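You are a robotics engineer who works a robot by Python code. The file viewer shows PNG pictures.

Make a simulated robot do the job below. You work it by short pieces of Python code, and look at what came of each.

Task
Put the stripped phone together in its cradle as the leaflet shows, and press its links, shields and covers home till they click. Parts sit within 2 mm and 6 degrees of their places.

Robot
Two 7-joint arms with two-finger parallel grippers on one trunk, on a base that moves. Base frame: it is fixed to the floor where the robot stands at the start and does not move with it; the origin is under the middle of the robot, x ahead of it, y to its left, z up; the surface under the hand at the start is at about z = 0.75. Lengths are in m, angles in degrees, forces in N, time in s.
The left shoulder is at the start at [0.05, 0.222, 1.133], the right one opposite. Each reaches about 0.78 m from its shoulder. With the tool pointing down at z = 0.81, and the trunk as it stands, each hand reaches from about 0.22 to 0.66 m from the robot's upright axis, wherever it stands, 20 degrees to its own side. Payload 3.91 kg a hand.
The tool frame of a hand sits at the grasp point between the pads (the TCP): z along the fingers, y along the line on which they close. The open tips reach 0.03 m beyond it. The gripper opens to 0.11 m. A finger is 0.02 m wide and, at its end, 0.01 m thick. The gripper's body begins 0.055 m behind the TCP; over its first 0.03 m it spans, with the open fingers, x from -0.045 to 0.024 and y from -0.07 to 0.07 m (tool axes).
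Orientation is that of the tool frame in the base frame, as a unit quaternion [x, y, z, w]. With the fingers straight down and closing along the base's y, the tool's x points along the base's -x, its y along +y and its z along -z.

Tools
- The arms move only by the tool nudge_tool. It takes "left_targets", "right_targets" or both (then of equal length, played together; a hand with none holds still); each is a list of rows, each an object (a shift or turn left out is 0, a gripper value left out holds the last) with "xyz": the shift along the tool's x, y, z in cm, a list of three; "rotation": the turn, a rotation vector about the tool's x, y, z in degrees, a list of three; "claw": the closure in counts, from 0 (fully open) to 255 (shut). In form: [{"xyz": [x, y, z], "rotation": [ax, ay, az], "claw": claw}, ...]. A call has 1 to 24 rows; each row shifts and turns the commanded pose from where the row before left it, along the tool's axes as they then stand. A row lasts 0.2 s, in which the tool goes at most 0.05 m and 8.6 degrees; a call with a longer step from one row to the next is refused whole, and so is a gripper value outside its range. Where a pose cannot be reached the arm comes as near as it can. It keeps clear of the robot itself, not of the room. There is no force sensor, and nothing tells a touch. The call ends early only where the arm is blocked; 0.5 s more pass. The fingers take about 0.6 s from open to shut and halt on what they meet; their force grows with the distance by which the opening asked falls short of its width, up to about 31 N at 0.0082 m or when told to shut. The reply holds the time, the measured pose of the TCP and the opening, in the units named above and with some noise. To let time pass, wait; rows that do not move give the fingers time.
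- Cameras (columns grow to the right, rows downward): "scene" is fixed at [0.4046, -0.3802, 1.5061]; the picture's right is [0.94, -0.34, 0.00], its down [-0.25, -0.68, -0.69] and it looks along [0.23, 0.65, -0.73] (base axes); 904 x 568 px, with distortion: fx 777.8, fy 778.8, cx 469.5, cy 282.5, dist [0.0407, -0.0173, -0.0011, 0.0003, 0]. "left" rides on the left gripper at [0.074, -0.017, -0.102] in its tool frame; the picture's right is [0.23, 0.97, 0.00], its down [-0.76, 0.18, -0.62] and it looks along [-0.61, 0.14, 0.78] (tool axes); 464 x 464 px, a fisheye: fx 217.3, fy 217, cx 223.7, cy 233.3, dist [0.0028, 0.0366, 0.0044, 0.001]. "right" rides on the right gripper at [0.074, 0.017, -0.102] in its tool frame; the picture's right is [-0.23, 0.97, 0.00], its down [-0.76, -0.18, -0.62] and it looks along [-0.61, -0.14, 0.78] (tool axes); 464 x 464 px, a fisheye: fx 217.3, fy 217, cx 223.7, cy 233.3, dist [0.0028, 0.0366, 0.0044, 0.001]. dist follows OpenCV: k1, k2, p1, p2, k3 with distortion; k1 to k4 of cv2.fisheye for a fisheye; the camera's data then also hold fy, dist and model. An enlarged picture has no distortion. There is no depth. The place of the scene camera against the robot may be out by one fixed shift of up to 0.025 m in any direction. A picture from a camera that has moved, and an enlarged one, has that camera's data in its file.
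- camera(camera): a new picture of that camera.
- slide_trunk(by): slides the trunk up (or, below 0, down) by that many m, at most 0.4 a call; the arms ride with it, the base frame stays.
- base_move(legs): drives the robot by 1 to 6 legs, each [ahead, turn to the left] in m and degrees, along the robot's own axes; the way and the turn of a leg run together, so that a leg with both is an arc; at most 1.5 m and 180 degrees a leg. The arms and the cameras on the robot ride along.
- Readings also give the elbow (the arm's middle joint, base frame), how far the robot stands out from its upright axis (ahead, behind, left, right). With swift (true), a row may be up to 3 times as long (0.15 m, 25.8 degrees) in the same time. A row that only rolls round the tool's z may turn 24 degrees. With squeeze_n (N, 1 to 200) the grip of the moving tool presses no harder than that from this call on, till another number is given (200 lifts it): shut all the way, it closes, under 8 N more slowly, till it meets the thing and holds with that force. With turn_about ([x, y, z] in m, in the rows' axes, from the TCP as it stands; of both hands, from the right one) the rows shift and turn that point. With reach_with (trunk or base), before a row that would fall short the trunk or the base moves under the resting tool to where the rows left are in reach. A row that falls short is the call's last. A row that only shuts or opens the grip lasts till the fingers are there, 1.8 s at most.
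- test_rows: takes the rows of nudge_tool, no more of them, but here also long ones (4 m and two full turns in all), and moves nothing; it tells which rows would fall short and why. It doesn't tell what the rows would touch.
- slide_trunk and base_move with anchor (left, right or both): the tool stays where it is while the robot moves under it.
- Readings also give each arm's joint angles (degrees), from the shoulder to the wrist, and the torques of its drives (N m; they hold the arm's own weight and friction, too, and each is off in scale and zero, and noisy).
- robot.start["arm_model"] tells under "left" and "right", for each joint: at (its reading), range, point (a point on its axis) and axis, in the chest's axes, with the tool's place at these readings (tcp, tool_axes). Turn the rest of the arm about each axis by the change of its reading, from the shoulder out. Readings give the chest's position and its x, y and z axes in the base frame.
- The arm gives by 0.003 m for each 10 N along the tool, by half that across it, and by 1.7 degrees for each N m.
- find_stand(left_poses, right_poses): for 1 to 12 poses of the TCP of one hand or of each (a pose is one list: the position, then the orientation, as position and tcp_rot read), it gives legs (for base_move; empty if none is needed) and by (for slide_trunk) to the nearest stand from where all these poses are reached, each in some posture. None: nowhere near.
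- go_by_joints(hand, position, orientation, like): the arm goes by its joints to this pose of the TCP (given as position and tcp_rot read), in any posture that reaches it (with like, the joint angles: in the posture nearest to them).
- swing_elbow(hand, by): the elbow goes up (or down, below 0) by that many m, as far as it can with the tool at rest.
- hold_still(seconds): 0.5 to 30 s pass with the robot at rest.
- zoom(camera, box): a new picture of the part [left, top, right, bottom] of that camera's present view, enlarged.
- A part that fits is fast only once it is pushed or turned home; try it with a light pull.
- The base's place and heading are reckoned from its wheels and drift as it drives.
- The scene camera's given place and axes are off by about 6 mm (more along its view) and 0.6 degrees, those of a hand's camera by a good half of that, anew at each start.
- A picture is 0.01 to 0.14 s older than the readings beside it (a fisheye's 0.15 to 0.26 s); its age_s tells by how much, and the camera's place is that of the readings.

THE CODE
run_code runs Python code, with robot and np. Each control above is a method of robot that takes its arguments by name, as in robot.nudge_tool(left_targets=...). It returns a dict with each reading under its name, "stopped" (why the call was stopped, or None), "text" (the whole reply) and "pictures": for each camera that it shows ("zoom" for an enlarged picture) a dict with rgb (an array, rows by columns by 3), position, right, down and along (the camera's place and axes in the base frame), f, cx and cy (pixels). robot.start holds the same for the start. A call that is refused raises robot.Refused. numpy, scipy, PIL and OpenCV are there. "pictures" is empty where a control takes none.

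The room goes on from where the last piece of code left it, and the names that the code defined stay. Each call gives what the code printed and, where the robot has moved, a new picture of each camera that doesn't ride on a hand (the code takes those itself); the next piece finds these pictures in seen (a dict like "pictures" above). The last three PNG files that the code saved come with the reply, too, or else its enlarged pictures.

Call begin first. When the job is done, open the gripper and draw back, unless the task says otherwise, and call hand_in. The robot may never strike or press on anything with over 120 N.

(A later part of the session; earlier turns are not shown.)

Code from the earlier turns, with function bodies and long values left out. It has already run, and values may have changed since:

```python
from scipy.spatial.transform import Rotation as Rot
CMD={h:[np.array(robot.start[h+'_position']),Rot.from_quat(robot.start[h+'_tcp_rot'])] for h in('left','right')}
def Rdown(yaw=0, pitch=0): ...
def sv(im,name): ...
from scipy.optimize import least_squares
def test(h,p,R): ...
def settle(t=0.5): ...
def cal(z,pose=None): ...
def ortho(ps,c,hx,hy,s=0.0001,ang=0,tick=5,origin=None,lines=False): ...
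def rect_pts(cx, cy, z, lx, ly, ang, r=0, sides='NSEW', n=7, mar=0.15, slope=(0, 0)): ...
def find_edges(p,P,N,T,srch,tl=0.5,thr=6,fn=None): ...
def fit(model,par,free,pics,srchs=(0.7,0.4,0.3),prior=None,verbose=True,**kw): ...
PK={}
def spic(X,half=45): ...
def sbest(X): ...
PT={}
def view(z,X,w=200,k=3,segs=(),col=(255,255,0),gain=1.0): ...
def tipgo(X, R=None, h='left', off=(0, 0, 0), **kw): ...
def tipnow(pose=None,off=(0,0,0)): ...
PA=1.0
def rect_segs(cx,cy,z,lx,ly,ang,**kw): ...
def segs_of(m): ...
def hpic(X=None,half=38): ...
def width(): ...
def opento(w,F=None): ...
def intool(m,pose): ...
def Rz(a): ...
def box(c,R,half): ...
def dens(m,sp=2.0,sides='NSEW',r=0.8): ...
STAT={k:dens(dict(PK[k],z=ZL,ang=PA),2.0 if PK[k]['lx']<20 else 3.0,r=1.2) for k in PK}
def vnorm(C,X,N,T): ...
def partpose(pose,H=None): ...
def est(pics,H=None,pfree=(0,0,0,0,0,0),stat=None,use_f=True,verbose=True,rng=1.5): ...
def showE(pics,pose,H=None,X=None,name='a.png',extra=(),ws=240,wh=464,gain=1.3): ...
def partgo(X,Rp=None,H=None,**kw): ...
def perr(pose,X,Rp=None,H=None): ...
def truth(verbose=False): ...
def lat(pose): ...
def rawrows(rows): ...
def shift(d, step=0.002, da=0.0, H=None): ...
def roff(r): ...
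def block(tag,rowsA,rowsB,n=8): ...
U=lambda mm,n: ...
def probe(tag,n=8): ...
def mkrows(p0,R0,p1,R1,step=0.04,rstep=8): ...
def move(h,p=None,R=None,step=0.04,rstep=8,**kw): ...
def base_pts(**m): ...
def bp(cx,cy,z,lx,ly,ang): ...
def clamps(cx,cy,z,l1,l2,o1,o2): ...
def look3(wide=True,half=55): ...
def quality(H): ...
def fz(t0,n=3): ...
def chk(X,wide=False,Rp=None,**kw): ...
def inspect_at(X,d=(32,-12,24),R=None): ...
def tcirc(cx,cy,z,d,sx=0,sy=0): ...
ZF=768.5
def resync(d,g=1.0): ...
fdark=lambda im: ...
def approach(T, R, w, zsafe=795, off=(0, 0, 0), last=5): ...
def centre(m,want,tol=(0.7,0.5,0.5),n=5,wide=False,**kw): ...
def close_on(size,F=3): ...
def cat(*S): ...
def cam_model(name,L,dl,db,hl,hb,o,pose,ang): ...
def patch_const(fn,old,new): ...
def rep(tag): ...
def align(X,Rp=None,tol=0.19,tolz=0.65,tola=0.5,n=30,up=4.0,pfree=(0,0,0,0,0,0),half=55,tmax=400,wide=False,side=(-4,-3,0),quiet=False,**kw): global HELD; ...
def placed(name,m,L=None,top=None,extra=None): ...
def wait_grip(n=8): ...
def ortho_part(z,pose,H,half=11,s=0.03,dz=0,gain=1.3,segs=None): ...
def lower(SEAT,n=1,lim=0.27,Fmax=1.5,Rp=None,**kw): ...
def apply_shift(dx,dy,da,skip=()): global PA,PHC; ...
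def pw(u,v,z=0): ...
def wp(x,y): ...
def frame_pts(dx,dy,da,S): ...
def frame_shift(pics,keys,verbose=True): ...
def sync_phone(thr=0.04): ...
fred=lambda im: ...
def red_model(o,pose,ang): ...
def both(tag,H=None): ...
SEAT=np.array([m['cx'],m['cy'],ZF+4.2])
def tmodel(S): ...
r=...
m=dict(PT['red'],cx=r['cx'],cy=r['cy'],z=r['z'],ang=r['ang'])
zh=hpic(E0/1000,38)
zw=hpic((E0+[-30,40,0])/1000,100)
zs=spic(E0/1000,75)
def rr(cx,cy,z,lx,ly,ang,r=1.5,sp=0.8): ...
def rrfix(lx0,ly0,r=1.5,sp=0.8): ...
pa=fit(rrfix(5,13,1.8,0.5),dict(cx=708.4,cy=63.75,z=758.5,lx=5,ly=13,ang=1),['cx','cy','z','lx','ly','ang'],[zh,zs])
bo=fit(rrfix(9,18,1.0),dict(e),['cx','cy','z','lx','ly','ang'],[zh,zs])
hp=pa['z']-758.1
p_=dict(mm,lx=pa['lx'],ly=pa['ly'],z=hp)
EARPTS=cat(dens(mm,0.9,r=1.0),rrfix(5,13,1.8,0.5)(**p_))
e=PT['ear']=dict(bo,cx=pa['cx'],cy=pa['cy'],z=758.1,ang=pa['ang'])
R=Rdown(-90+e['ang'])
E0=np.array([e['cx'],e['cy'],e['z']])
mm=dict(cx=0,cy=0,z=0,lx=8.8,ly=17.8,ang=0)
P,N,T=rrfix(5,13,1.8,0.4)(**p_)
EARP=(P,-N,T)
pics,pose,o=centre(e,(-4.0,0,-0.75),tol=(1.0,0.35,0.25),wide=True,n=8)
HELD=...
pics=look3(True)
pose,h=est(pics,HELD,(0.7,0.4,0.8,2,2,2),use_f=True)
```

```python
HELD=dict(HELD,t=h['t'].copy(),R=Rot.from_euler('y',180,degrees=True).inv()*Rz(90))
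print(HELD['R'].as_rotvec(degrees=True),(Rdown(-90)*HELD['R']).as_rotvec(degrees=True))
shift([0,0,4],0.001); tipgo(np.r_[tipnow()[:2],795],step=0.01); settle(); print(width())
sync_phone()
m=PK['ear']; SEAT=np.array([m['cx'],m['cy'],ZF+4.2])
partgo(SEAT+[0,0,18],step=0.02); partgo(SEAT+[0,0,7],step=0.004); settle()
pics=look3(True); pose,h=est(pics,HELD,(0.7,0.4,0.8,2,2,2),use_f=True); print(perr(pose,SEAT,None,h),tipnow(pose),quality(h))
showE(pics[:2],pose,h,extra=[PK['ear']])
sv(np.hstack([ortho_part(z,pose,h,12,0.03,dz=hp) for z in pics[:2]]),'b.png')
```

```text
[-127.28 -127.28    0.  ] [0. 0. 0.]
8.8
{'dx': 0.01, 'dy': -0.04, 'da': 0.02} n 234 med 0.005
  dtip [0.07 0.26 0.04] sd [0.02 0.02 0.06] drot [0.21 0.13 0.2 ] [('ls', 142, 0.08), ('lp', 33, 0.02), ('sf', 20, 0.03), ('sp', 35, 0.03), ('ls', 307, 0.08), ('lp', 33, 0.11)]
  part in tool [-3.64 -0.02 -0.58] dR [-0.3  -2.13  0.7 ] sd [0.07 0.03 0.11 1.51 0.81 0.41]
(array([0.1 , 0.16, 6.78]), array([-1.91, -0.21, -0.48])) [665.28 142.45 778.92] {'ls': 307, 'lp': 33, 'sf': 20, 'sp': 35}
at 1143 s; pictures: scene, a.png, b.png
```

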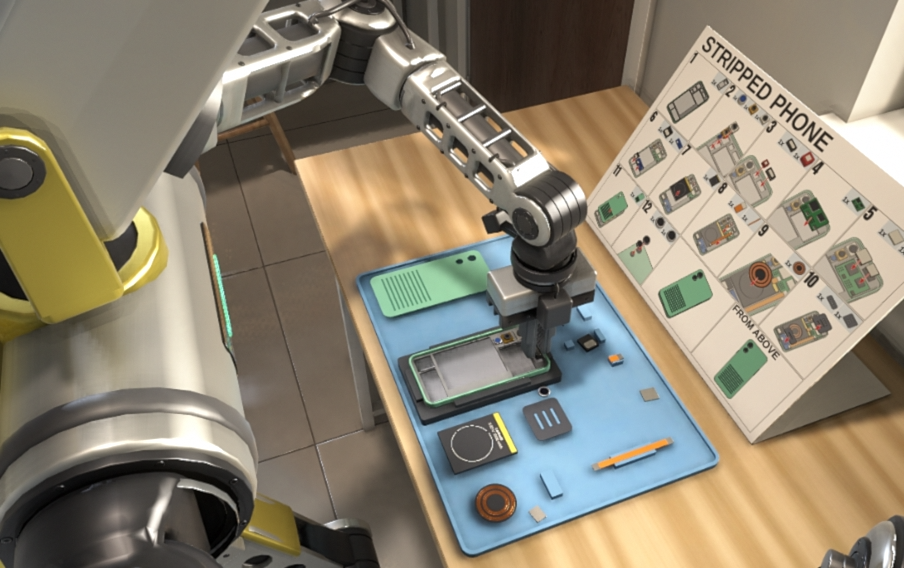

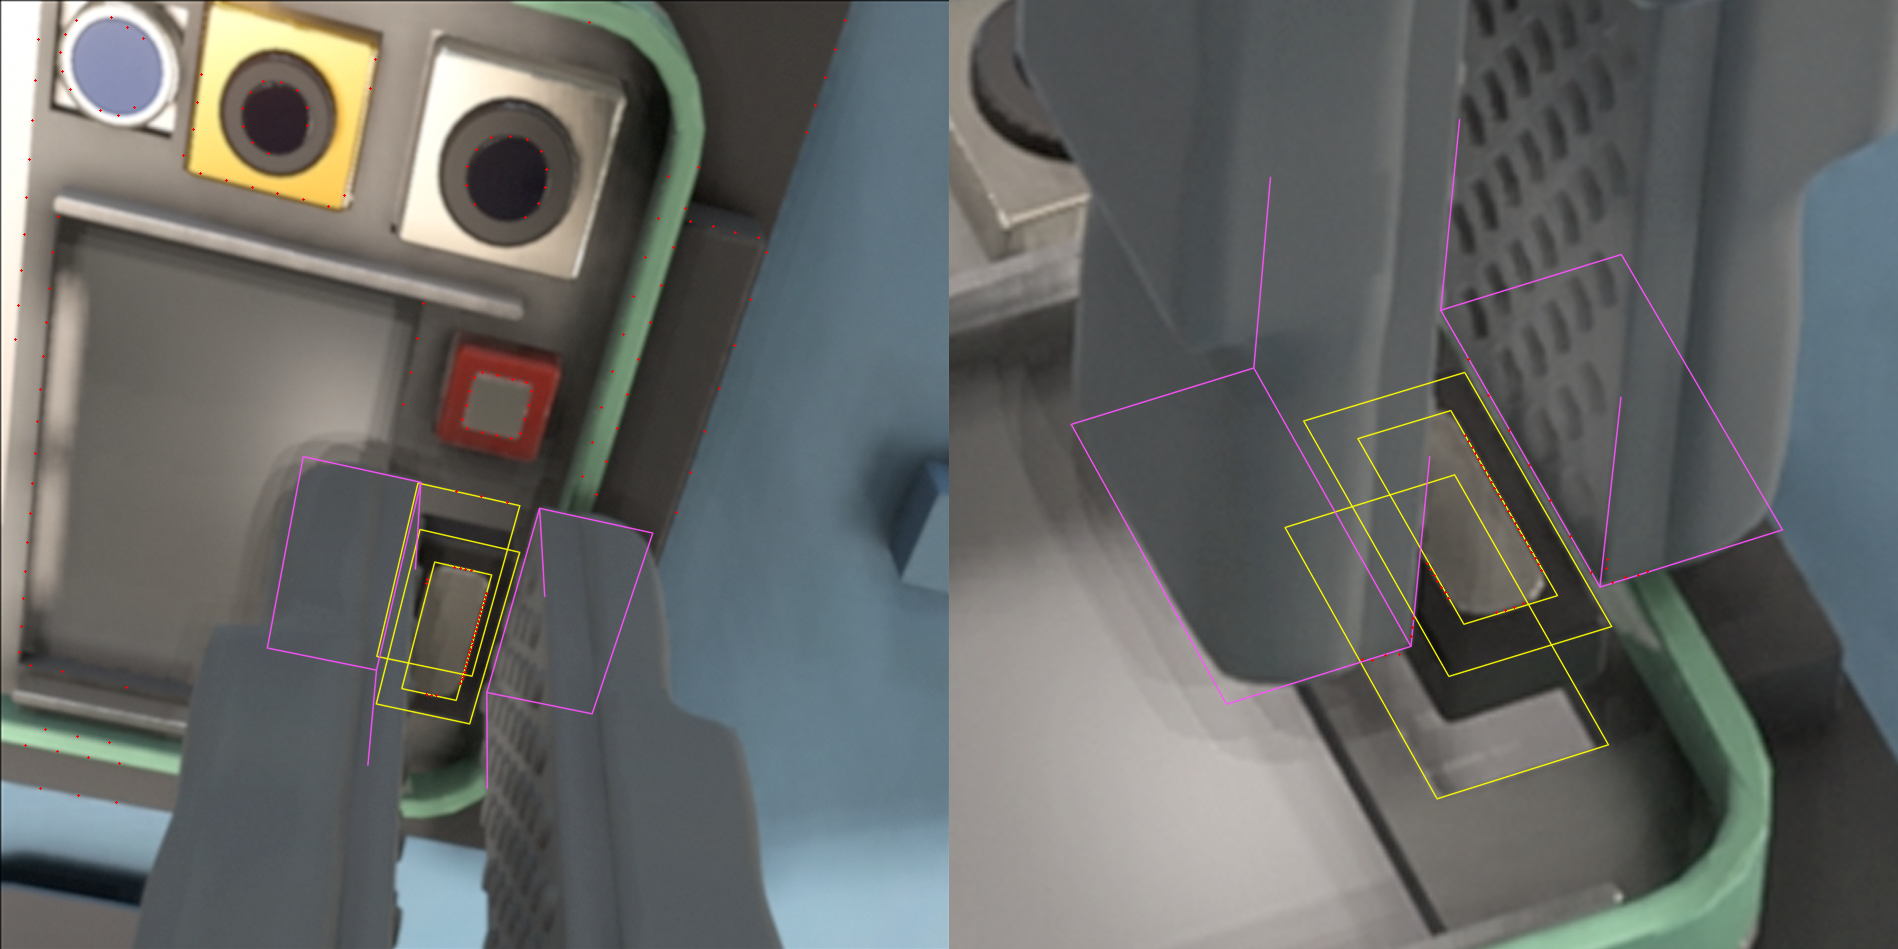

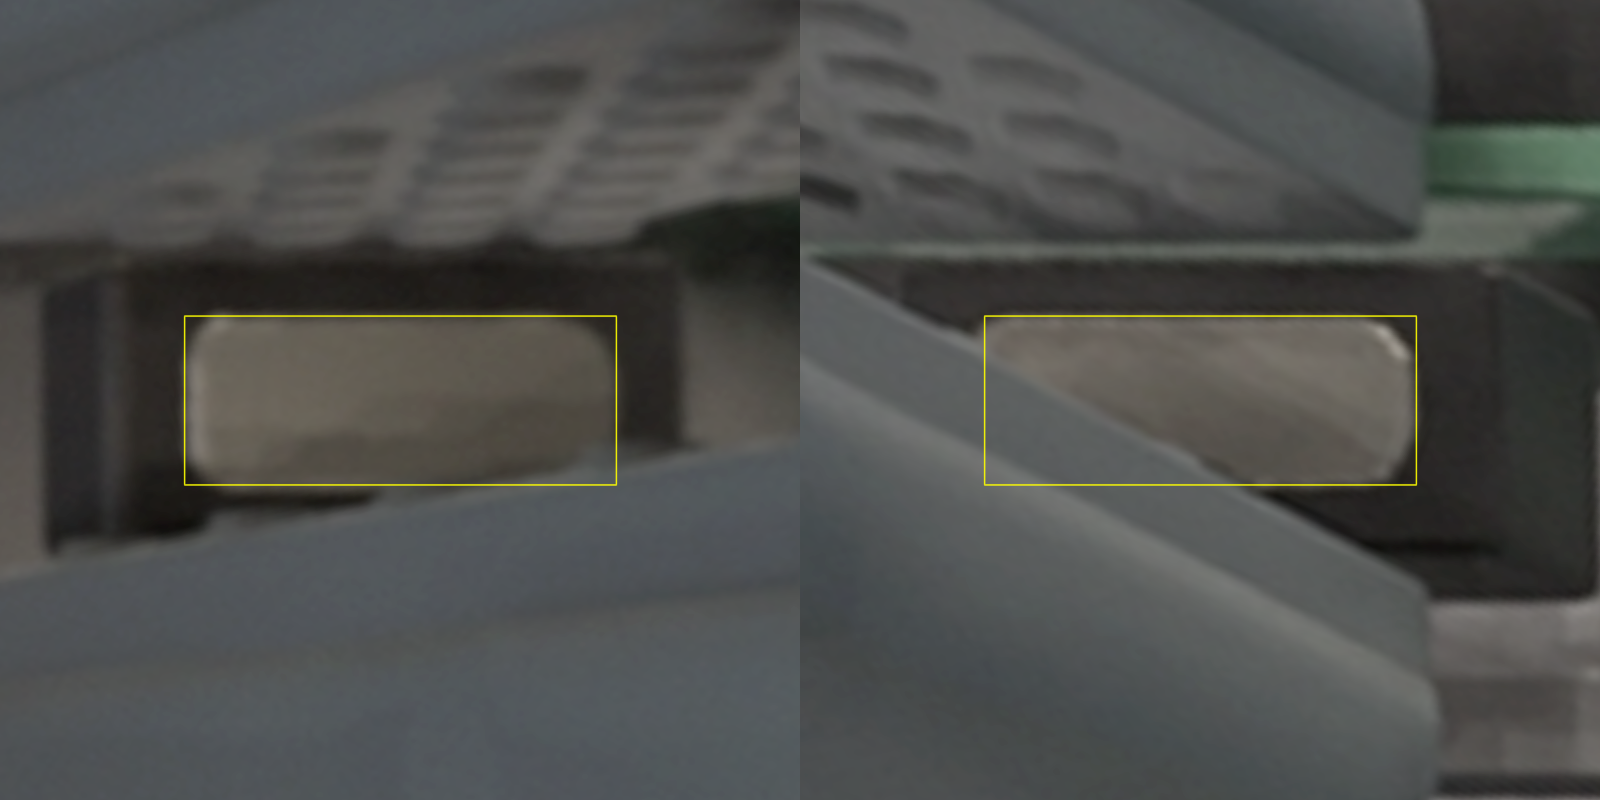

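```python
HELD=dict(h,R=Rot.from_rotvec(np.radians([0,-0.7,0.3]))*HELD['R']); HELD['t']=np.array([-3.62,-0.02,-0.66]); resync(tipnow(pose)-tipnow(),0.5)
RP=Rot.from_euler('x',-0.7,degrees=True)*Rz(PA)
pics,pose,ok=align(SEAT+[0,0,5.0],tol=0.13,tolz=0.6,n=30,up=3.0)
print(tipnow(pose))
if ok and tipnow(pose)[2]>776.4:
    good,F,pics,pose=lower(SEAT,1); print(tipnow(pose))
showE(pics[:2],pose,HELD,extra=[PK['ear']])
```

```text
dtip [0.05 0.19 0.13] sd [0.02 0.02 0.06] drot [0.21 0.13 0.21] [('ls', 144, 0.08), ('lp', 33, 0.02), ('sp', 35, 0.03), ('ls', 308, 0.07), ('lp', 31, 0.08)]
0: 0.11 0.23 1.98 a-0.1 | 1: -0.27 -0.61 -0.41 a-0.2 | 2: 0.34 0.11 -0.27 a-0.1 | 3: -0.31 0.12 -0.53 a-0.3 | 4: -0.31 0.26 0.20 a-0.3 | 5: 0.22 0.20 0.41 a-0.1 | 6: 0.34 0.40 0.76 a-0.2 | 7: 0.06 0.42 -0.24 a-0.2 | 8: -0.06 0.22 0.02 a-0.1 | 9: 0.07 0.31 0.10 a-0.1 | 10: -0.12 0.45 -0.62 a-0.1 | 11: -0.34 0.36 0.09 a-0.3 | 12: 0.50 -0.16 0.04 a-0.1 | 13: -0.19 0.04 -0.11 a-0.3 | 14: -0.12 0.17 -0.28 a-0.2 | 15: -0.02 0.25 0.30 a-0.2 | 16: -0.24 -0.79 0.67 a-0.3 | 17: 0.31 0.40 -0.55 a-0.1 | 18: -0.02 0.15 -0.29 a-0.1 | 19: -0.07 0.21 -0.74 a-0.1 | 20: -0.15 0.23 0.35 a-0.2 | 21: -0.21 0.25 -0.04 a-0.2 | 22: -0.25 0.44 -0.01 a-0.3 | 23: 0.91 0.34 0.52 a-0.1 | 24: -0.30 0.26 -0.61 a-0.2 | 25: 0.01 -0.13 0.09 a-0.2 OK dt [-0.02 -0.07  0.08] tilt [-0.51 -0.  ] 313
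[665.2  142.15 777.15]
err [ 0.06 -0.13  4.1 ] [-0.49 -0.02 -0.1 ]
F [-0.   0.1 -0. ]
[665.25 142.15 776.16]
at 1208 s; pictures: scene, a.png
```

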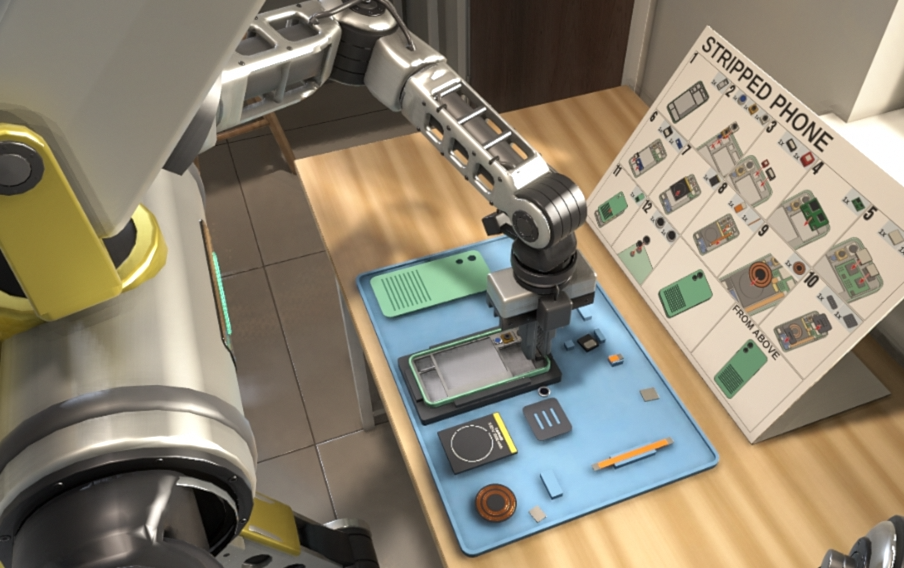

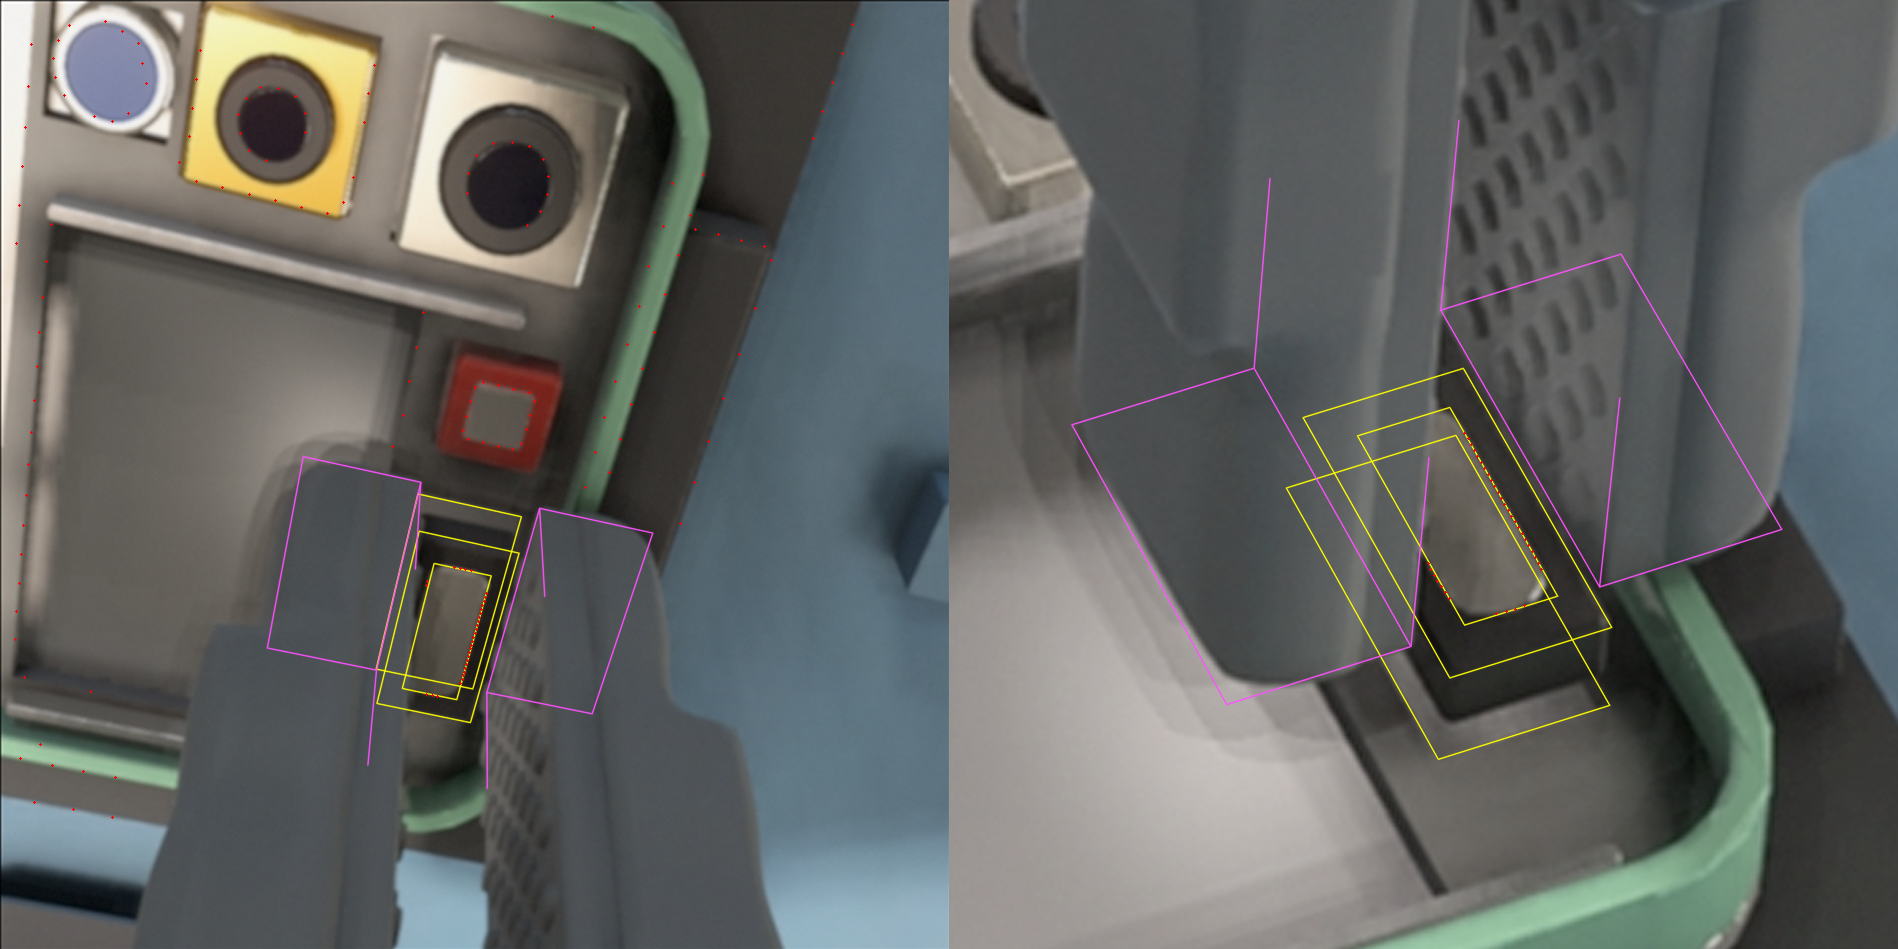

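```python
print(opento(13,3)); shift([0,0,2.0]); 
zh,zs,zw=inspect_at(SEAT,d=(30,-14,24))
m=dict(PT['ear'],cx=SEAT[0],cy=SEAT[1],z=SEAT[2],ang=PA)
r=fit(tmodel(HELD['pts']),dict(cx=SEAT[0],cy=SEAT[1],z=SEAT[2],ang=PA,sx=0,sy=0),['cx','cy','z','ang','sx','sy'],[zh,zs],fn=fdark)
sv(np.hstack([view(zh,SEAT/1000,300,3,segs_of(m),gain=1.3),view(zs,SEAT/1000,200,4.5,segs_of(m),gain=1.3)]),'a.png')
```

```text
12.6
  dtip [-0.7  -0.62 -0.46] sd [0.03 0.05 0.1 ] drot [-0.04  0.22  0.09] [('ls', 135, 0.06), ('ls', 391, 0.06)]
{'cx': 665.31, 'cy': 138.65, 'z': 772.52, 'ang': 1.43, 'sx': -0.77, 'sy': 0.09} n 112 med 0.012
at 1214 s; pictures: scene, a.png
```

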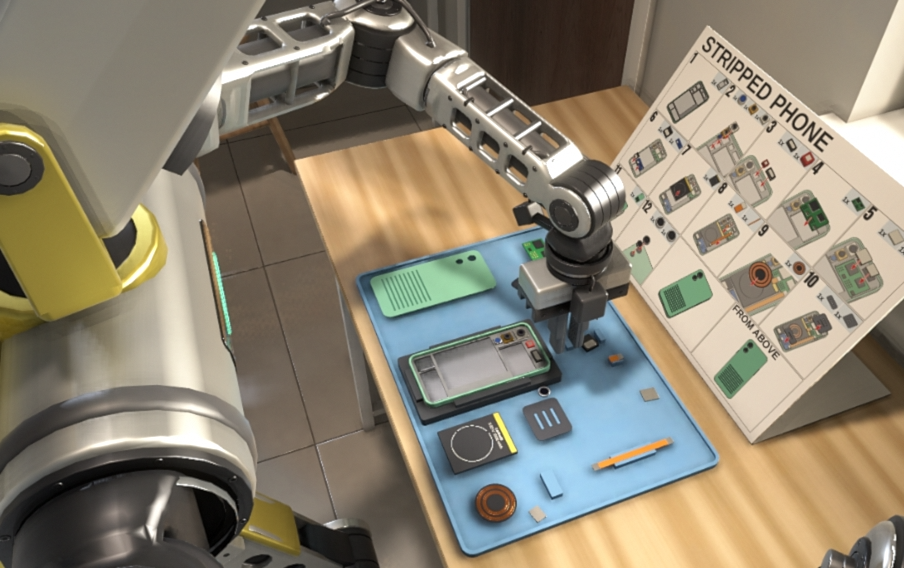

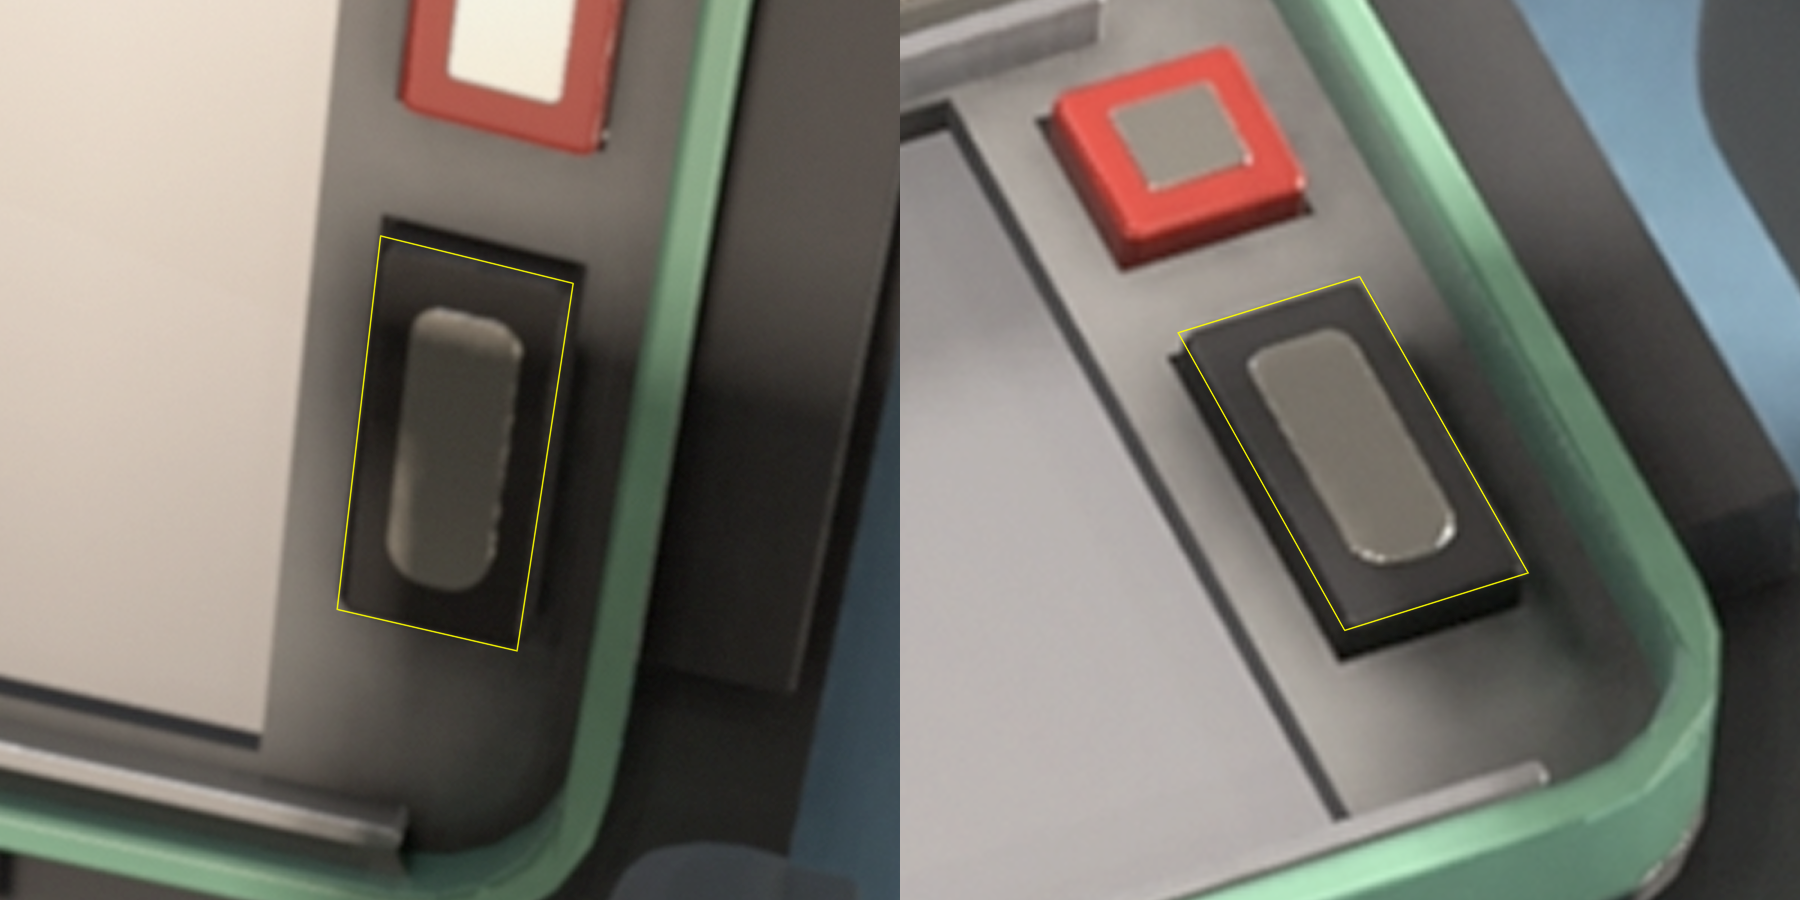

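```python
m=dict(PT['ear'],cx=r['cx'],cy=r['cy'],z=r['z'],ang=r['ang']); placed('ear',m)
STAT['earf']=tmodel(rrfix(5,13,1.8,1.0)(**p_))(r['cx'],r['cy'],r['z'],r['ang'])
sync_phone()
B0=np.array([743,310,762.0])
tipgo([700,200,810],Rdown(-89)); print(test('left',(np.array([735,270,800])+[0,0,30])/1000,Rdown(-89))[:200])
tipgo([735,268,800],Rdown(-89)); settle()
zh=hpic(B0/1000,60); zw=hpic(np.array([690,230,765])/1000,130); zs=spic(B0/1000,75); pose,_=est([zh,zw],None)
sv(np.hstack([zh['rgb'],zw['rgb']]),'a.png')
sv(np.hstack([ortho(zh,B0/1000,0.024,0.028,0.00006),ortho(sbest(B0/1000),B0/1000,0.024,0.028,0.00006)]),'b.png'); sv(zs['rgb'],'c.png')
```

```text
{'dx': 0.02, 'dy': -0.04, 'da': 0.02} n 232 med 0.004
every row is in reach
  dtip [-0.06 -0.33  0.06] sd [0.28 0.66 0.72] drot [-0.    0.08  0.1 ] [('ls', 22, 0.05)]
at 1216 s; pictures: scene, a.png, b.png, c.png
```

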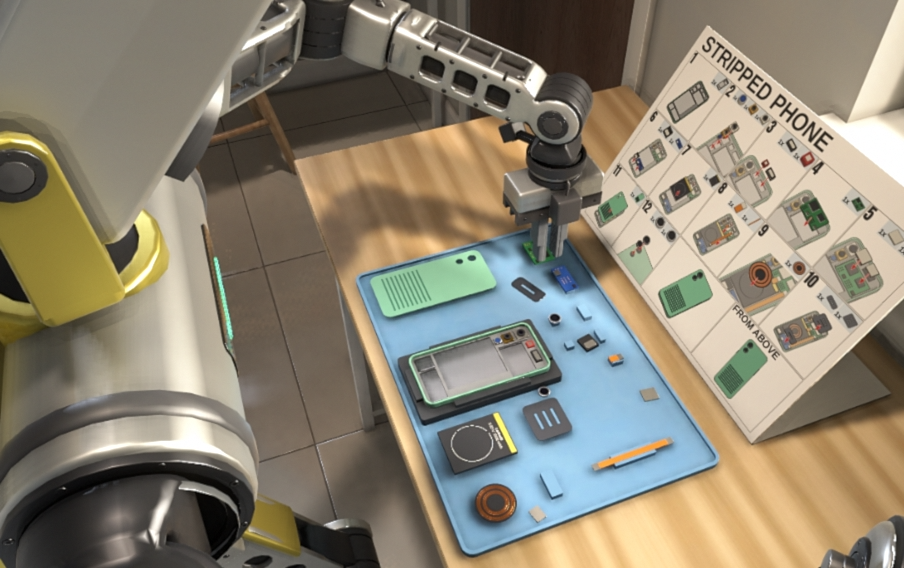

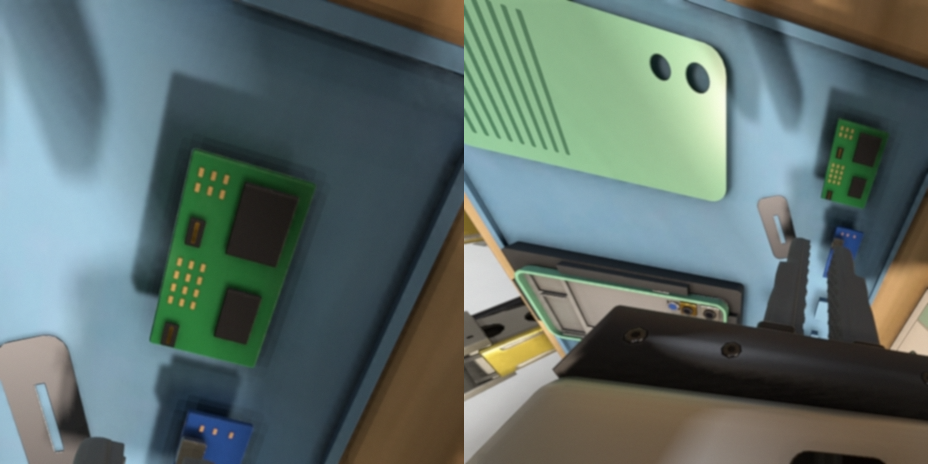

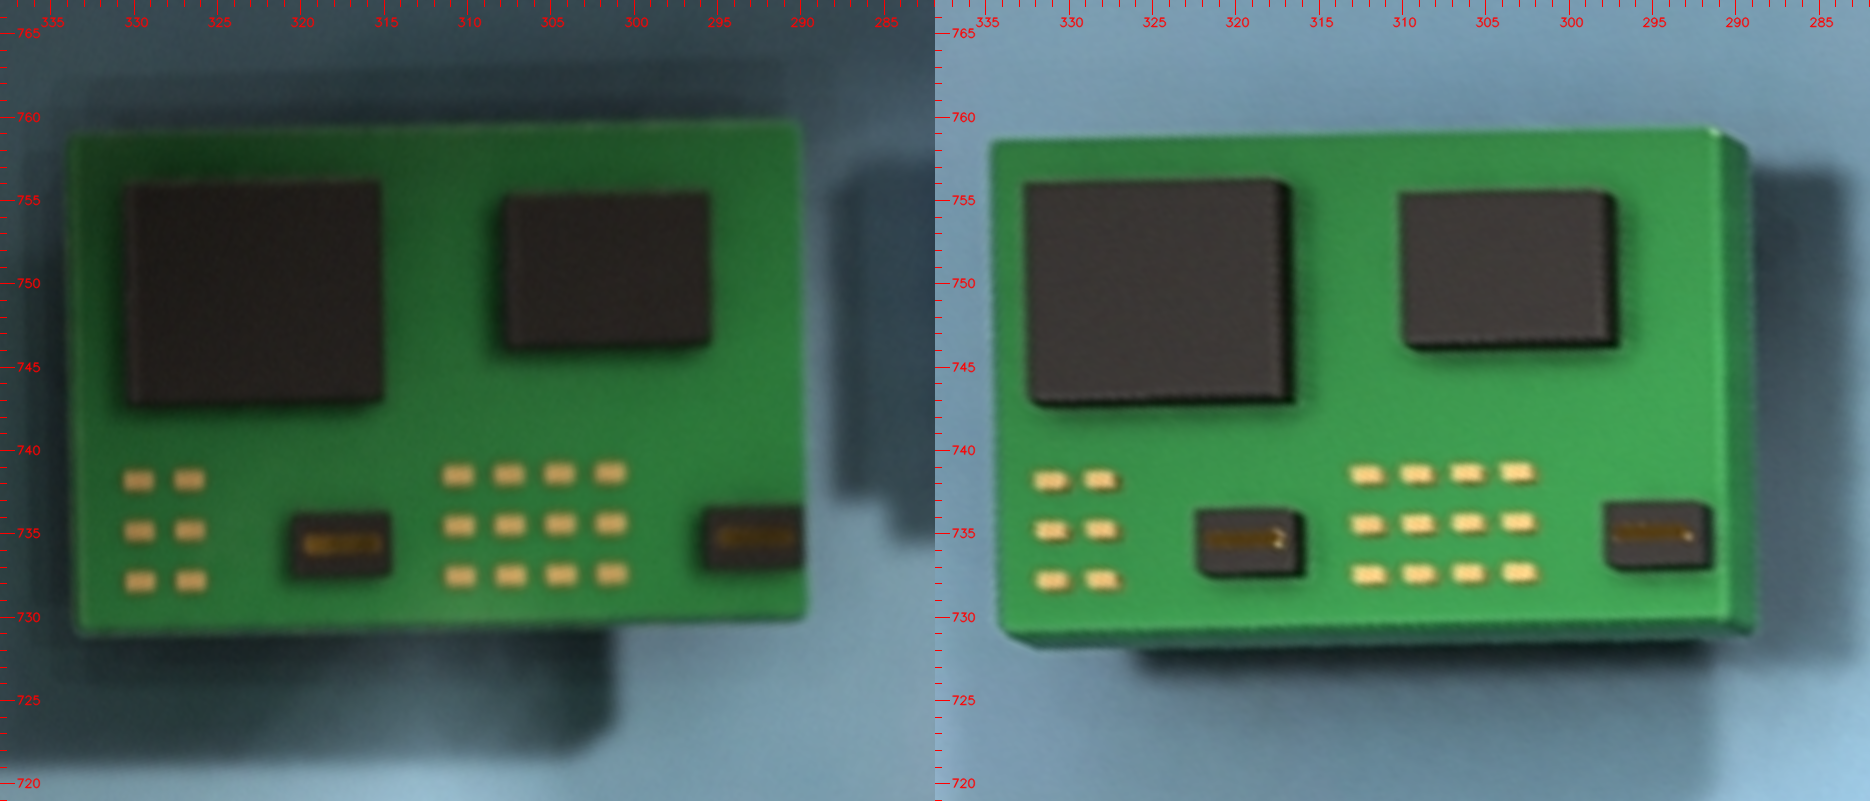

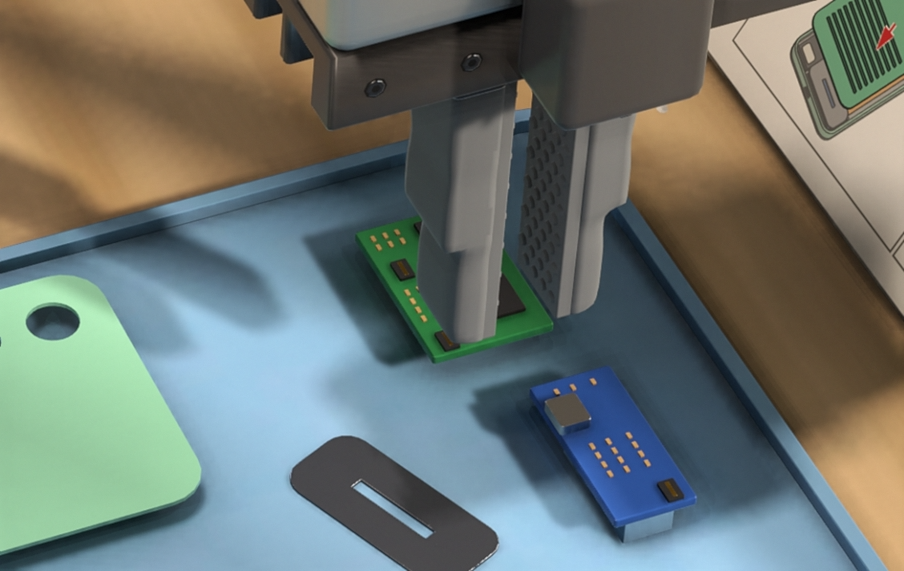

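```python
fgreen=lambda im:im[...,1]-0.5*(im[...,0]+im[...,2])
zs=sbest(B0/1000); zg1=zh
def sil(C,lx0,ly0,sp=2.0,r=1.2):
    # silhouette of a slab for cameras: top edges of far sides, bottom edges of near sides
    def f(cx,cy,z,lx,ly,ang,th,**k):
        o=[]
        for s in 'NSWE':
            n=max(2,int(((ly0 if s in 'NS' else lx0)-2*r)/sp)+1)
            P,N,T=rect_pts(cx,cy,z,lx,ly,ang,r=r,sides=s,n=n,mar=0)
            if (C-P.mean(0))@N[0]>0: P=P-[0,0,th/1000]
            o.append((P,-N,T))
        return cat(*o)
    return f
def fit2(models,par,free,pics,srchs=(0.9,0.5,0.3),fn=None,verbose=True,**kw):
    # like fit, but with one model for each picture
    par=dict(par); pics=[cal(p) for p in pics]
    for srch in srchs:
        E=[]
        for mo,p in zip(models,pics):
            P,N,T=mo(**par); V=vnorm(p['position']*1000,P*1000,N,T); F=find_edges(p,P,V,T,srch,fn=fn,**kw)
            I=np.array([f[0] for f in F],int); X=np.array([f[1] for f in F]).reshape(-1,3); n=np.cross(X-p['position'],T[I]); n/=np.linalg.norm(n,axis=1,keepdims=True); E.append((I,X,n))
        x0=np.array([par[k] for k in free],float)
        def f(x):
            pp={**par,**dict(zip(free,x))}
            return np.concatenate([((mo(**pp)[0][I]-X)*n).sum(1)*1000 for mo,(I,X,n) in zip(models,E)]+[(x-x0)*0.02])
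        s=least_squares(f,x0,loss='cauchy',f_scale=0.08); par.update(zip(free,s.x))
    if verbose: print({k:round(float(par[k]),2) for k in free},'n',[len(e[0]) for e in E],'med',round(float(np.median(np.abs(s.fun[:-len(free)]))),3))
    return par
ps=[zh,zs]; ms=[sil(cal(p)['position'],30,44) for p in ps]
gb=fit2(ms,dict(cx=744.1,cy=311.5,z=763.0,lx=30,ly=44,ang=1,th=2.2),['cx','cy','z','ang'],ps,fn=fgreen)
gb2=fit2(ms,gb,['cx','cy','z','ang','lx','ly','th'],ps,fn=fgreen)
c=np.array([gb['cx'],gb['cy'],gb['z']])/1000
sv(np.hstack([ortho(z,c,0.018,0.024,0.00005,ang=gb['ang'],origin=(0,0)) for z in ps]),'b.png')
```

```text
{'cx': 744.31, 'cy': 311.87, 'z': 762.51, 'ang': 0.97} n [56, 28] med 0.054
{'cx': 744.48, 'cy': 311.85, 'z': 762.71, 'ang': 1.08, 'lx': 29.6, 'ly': 43.75, 'th': 3.41} n [69, 28] med 0.027
at 1216 s; pictures: b.png
```

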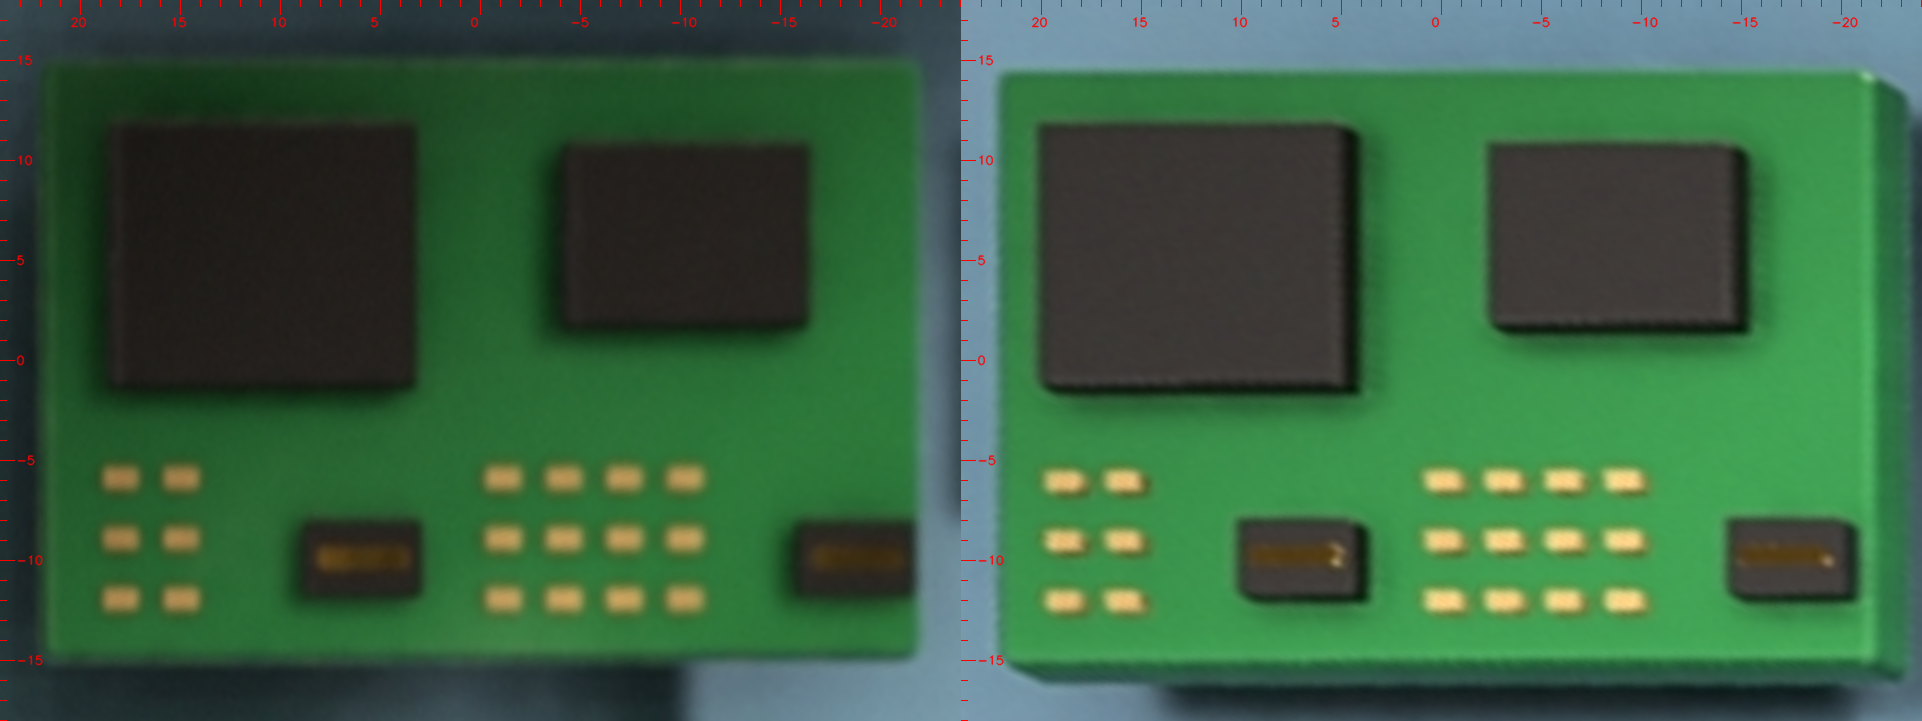

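```python
def slab_pts(lx,ly,th,sp=1.5,r=1.2,bot=True,inset=0.0):
    m=dict(cx=0,cy=0,z=-inset,lx=lx,ly=ly,ang=0); P,N,T=dens(m,sp,r=r); o=[(P,-N,T)]
    if bot: P,N,T=dens(dict(m,z=-th+inset),sp,r=r); o.append((P,-N,T))
    return cat(*o)
def slab_model(name,lx,ly,th,o,pose,ang,fn,extra=(),**k):
    m=dict(cx=0,cy=0,z=0,lx=lx,ly=ly,ang=0)
    return dict(name=name,t=np.array([o[0],0,o[2]]),R=pose[1].inv()*Rz(ang),pts=slab_pts(lx,ly,th,**k),fn=fn,segs=rect_segs(**m)+[s for e in extra for s in segs_of(e)],
      boxes=[([0,0,-th/2],[lx/2,ly/2,th/2])],h=th,self=lambda c,R:[box(c+R.apply([0,0,-th/2]),R,[lx/2-0.05,ly/2-0.05,th/2-0.05])])
g=PT['main']=dict(cx=744.35,cy=311.9,z=762.8,lx=29.8,ly=43.8,ang=1.0)
STAT['part']=tmodel(slab_pts(29.8,43.8,2.0,bot=False))(g['cx'],g['cy'],g['z'],g['ang'])
R=Rdown(-90+g['ang']); G0=np.array([g['cx'],g['cy'],g['z']])
approach(G0+[0,0,0.6],R,34.5,zsafe=790)
pics=look3(False,75); pose,_=est(pics,None,use_f=True); print(intool(g,pose))
showE(pics[:2],pose,None,extra=[g],ws=400)
```

```text
dtip [-0.01  0.17 -0.04] sd [0.03 0.04 0.07] drot [ 0.01 -0.15  0.14] [('ls', 75, 0.08), ('sf', 21, 0.06)]
[-0.15  0.02  0.58]
at 1222 s; pictures: scene, a.png
```

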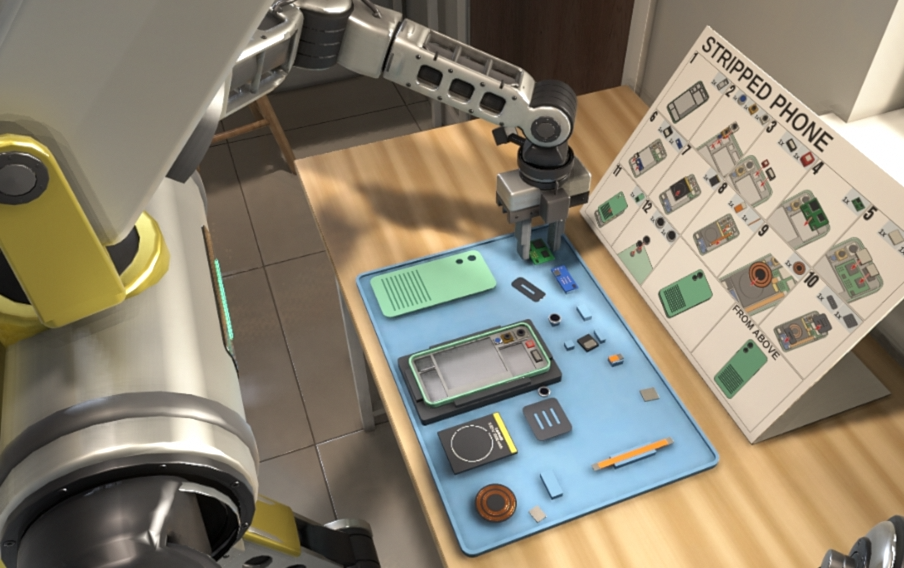

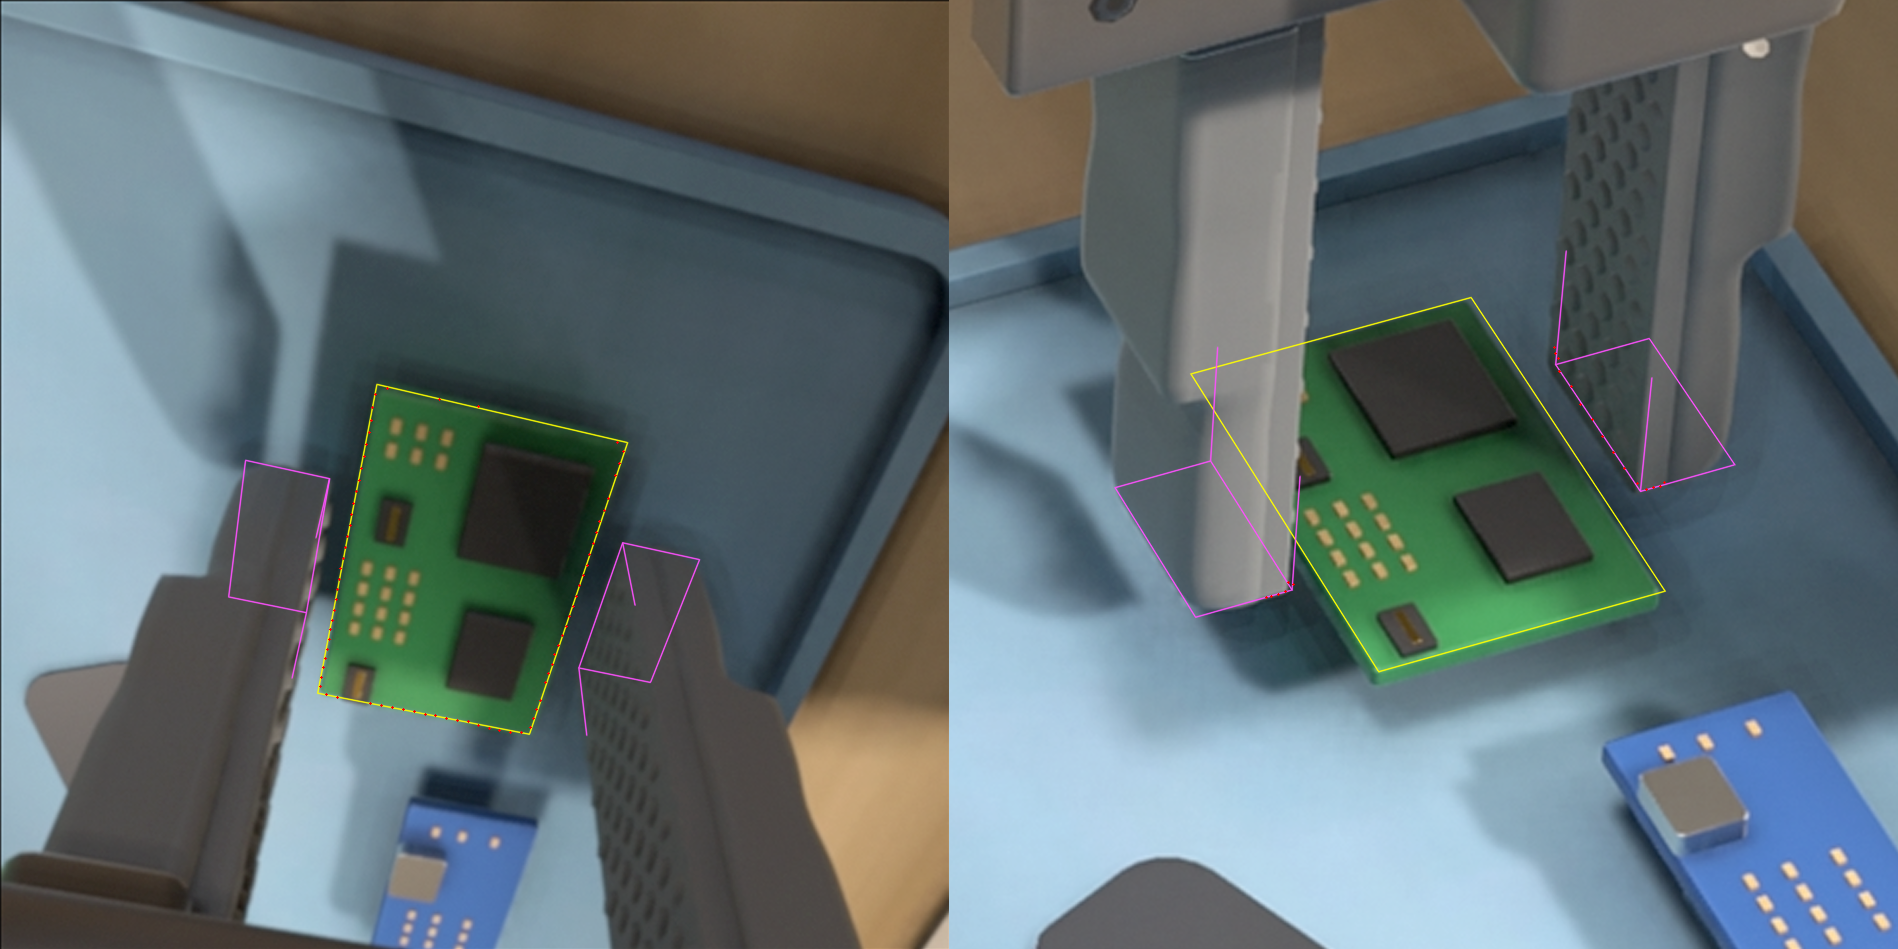

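```python
def centre2(H,want,tol=(1.0,0.4,0.3),n=8,half=75,pf=(1,1,1,0.3,0.3,1),stat=[],**kw):
    # the part lies still; H holds its place in the tool, measured anew at each step
    want=np.array(want,float)
    for i in range(n):
        pics=look3(bool(stat) or stat is None,half); pose,H=est(pics,H,pf,stat=stat,use_f=True,verbose=(i==0),**kw); o=H['t'].copy()
        print(i,'in tool',o.round(2),'part',partpose(pose,H)[0].round(2),'rel',np.degrees((pose[1]*H['R']).as_rotvec()).round(2),quality(H))
        if (np.abs(o-want)<tol).all() or i==n-1: break
        d=pose[1].apply(o-want); dt=tipnow(pose)-tipnow(); c,Rp=partpose(pose,H)
        if np.linalg.norm(d)<1.3:
            shift([0,0,2.5],0.003); shift(d+dt*0.5+[0,0,-2.5],0.002)
        else: shift(d+dt*0.5)
        settle(); R=CMD['left'][1]; H=dict(H,t=R.inv().apply(c-tipnow()))
    return pics,pose,H
STAT.pop('part')
CH=[dict(cx=5.1,cy=11.3,z=1.0,lx=13,ly=15,ang=0),dict(cx=6.2,cy=-9.7,z=1.0,lx=9,ly=12,ang=0)]
H=slab_model('main',29.8,43.8,2.0,intool(g,pose),pose,g['ang'],fgreen,extra=CH)
pics,pose,H=centre2(H,(0,0,-0.8),tol=(1.2,0.45,0.25))
showE(pics[:2],pose,H,ws=400)
```

```text
dtip [-0.54  0.6  -0.59] sd [0.31 0.6  0.64] drot [-0.07  0.13  0.29] [('lp', 120, 0.06), ('sf', 25, 0.04), ('sp', 100, 0.06)]
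  part in tool [-0.31  0.3   0.52] dR [ 0.07  0.16 -0.27] sd [0.04 0.02 0.06 0.19 0.14 0.08]
0 in tool [-0.31  0.3   0.52] part [744.1  312.17 762.31] rel [0.08 0.36 1.42] {'lp': 120, 'sf': 25, 'sp': 100}
1 in tool [-0.33  0.32 -0.85] part [744.13 312.16 762.29] rel [0.06 0.31 1.38] {'lp': 123, 'sf': 26, 'sp': 97}
at 1223 s; pictures: scene, a.png
```

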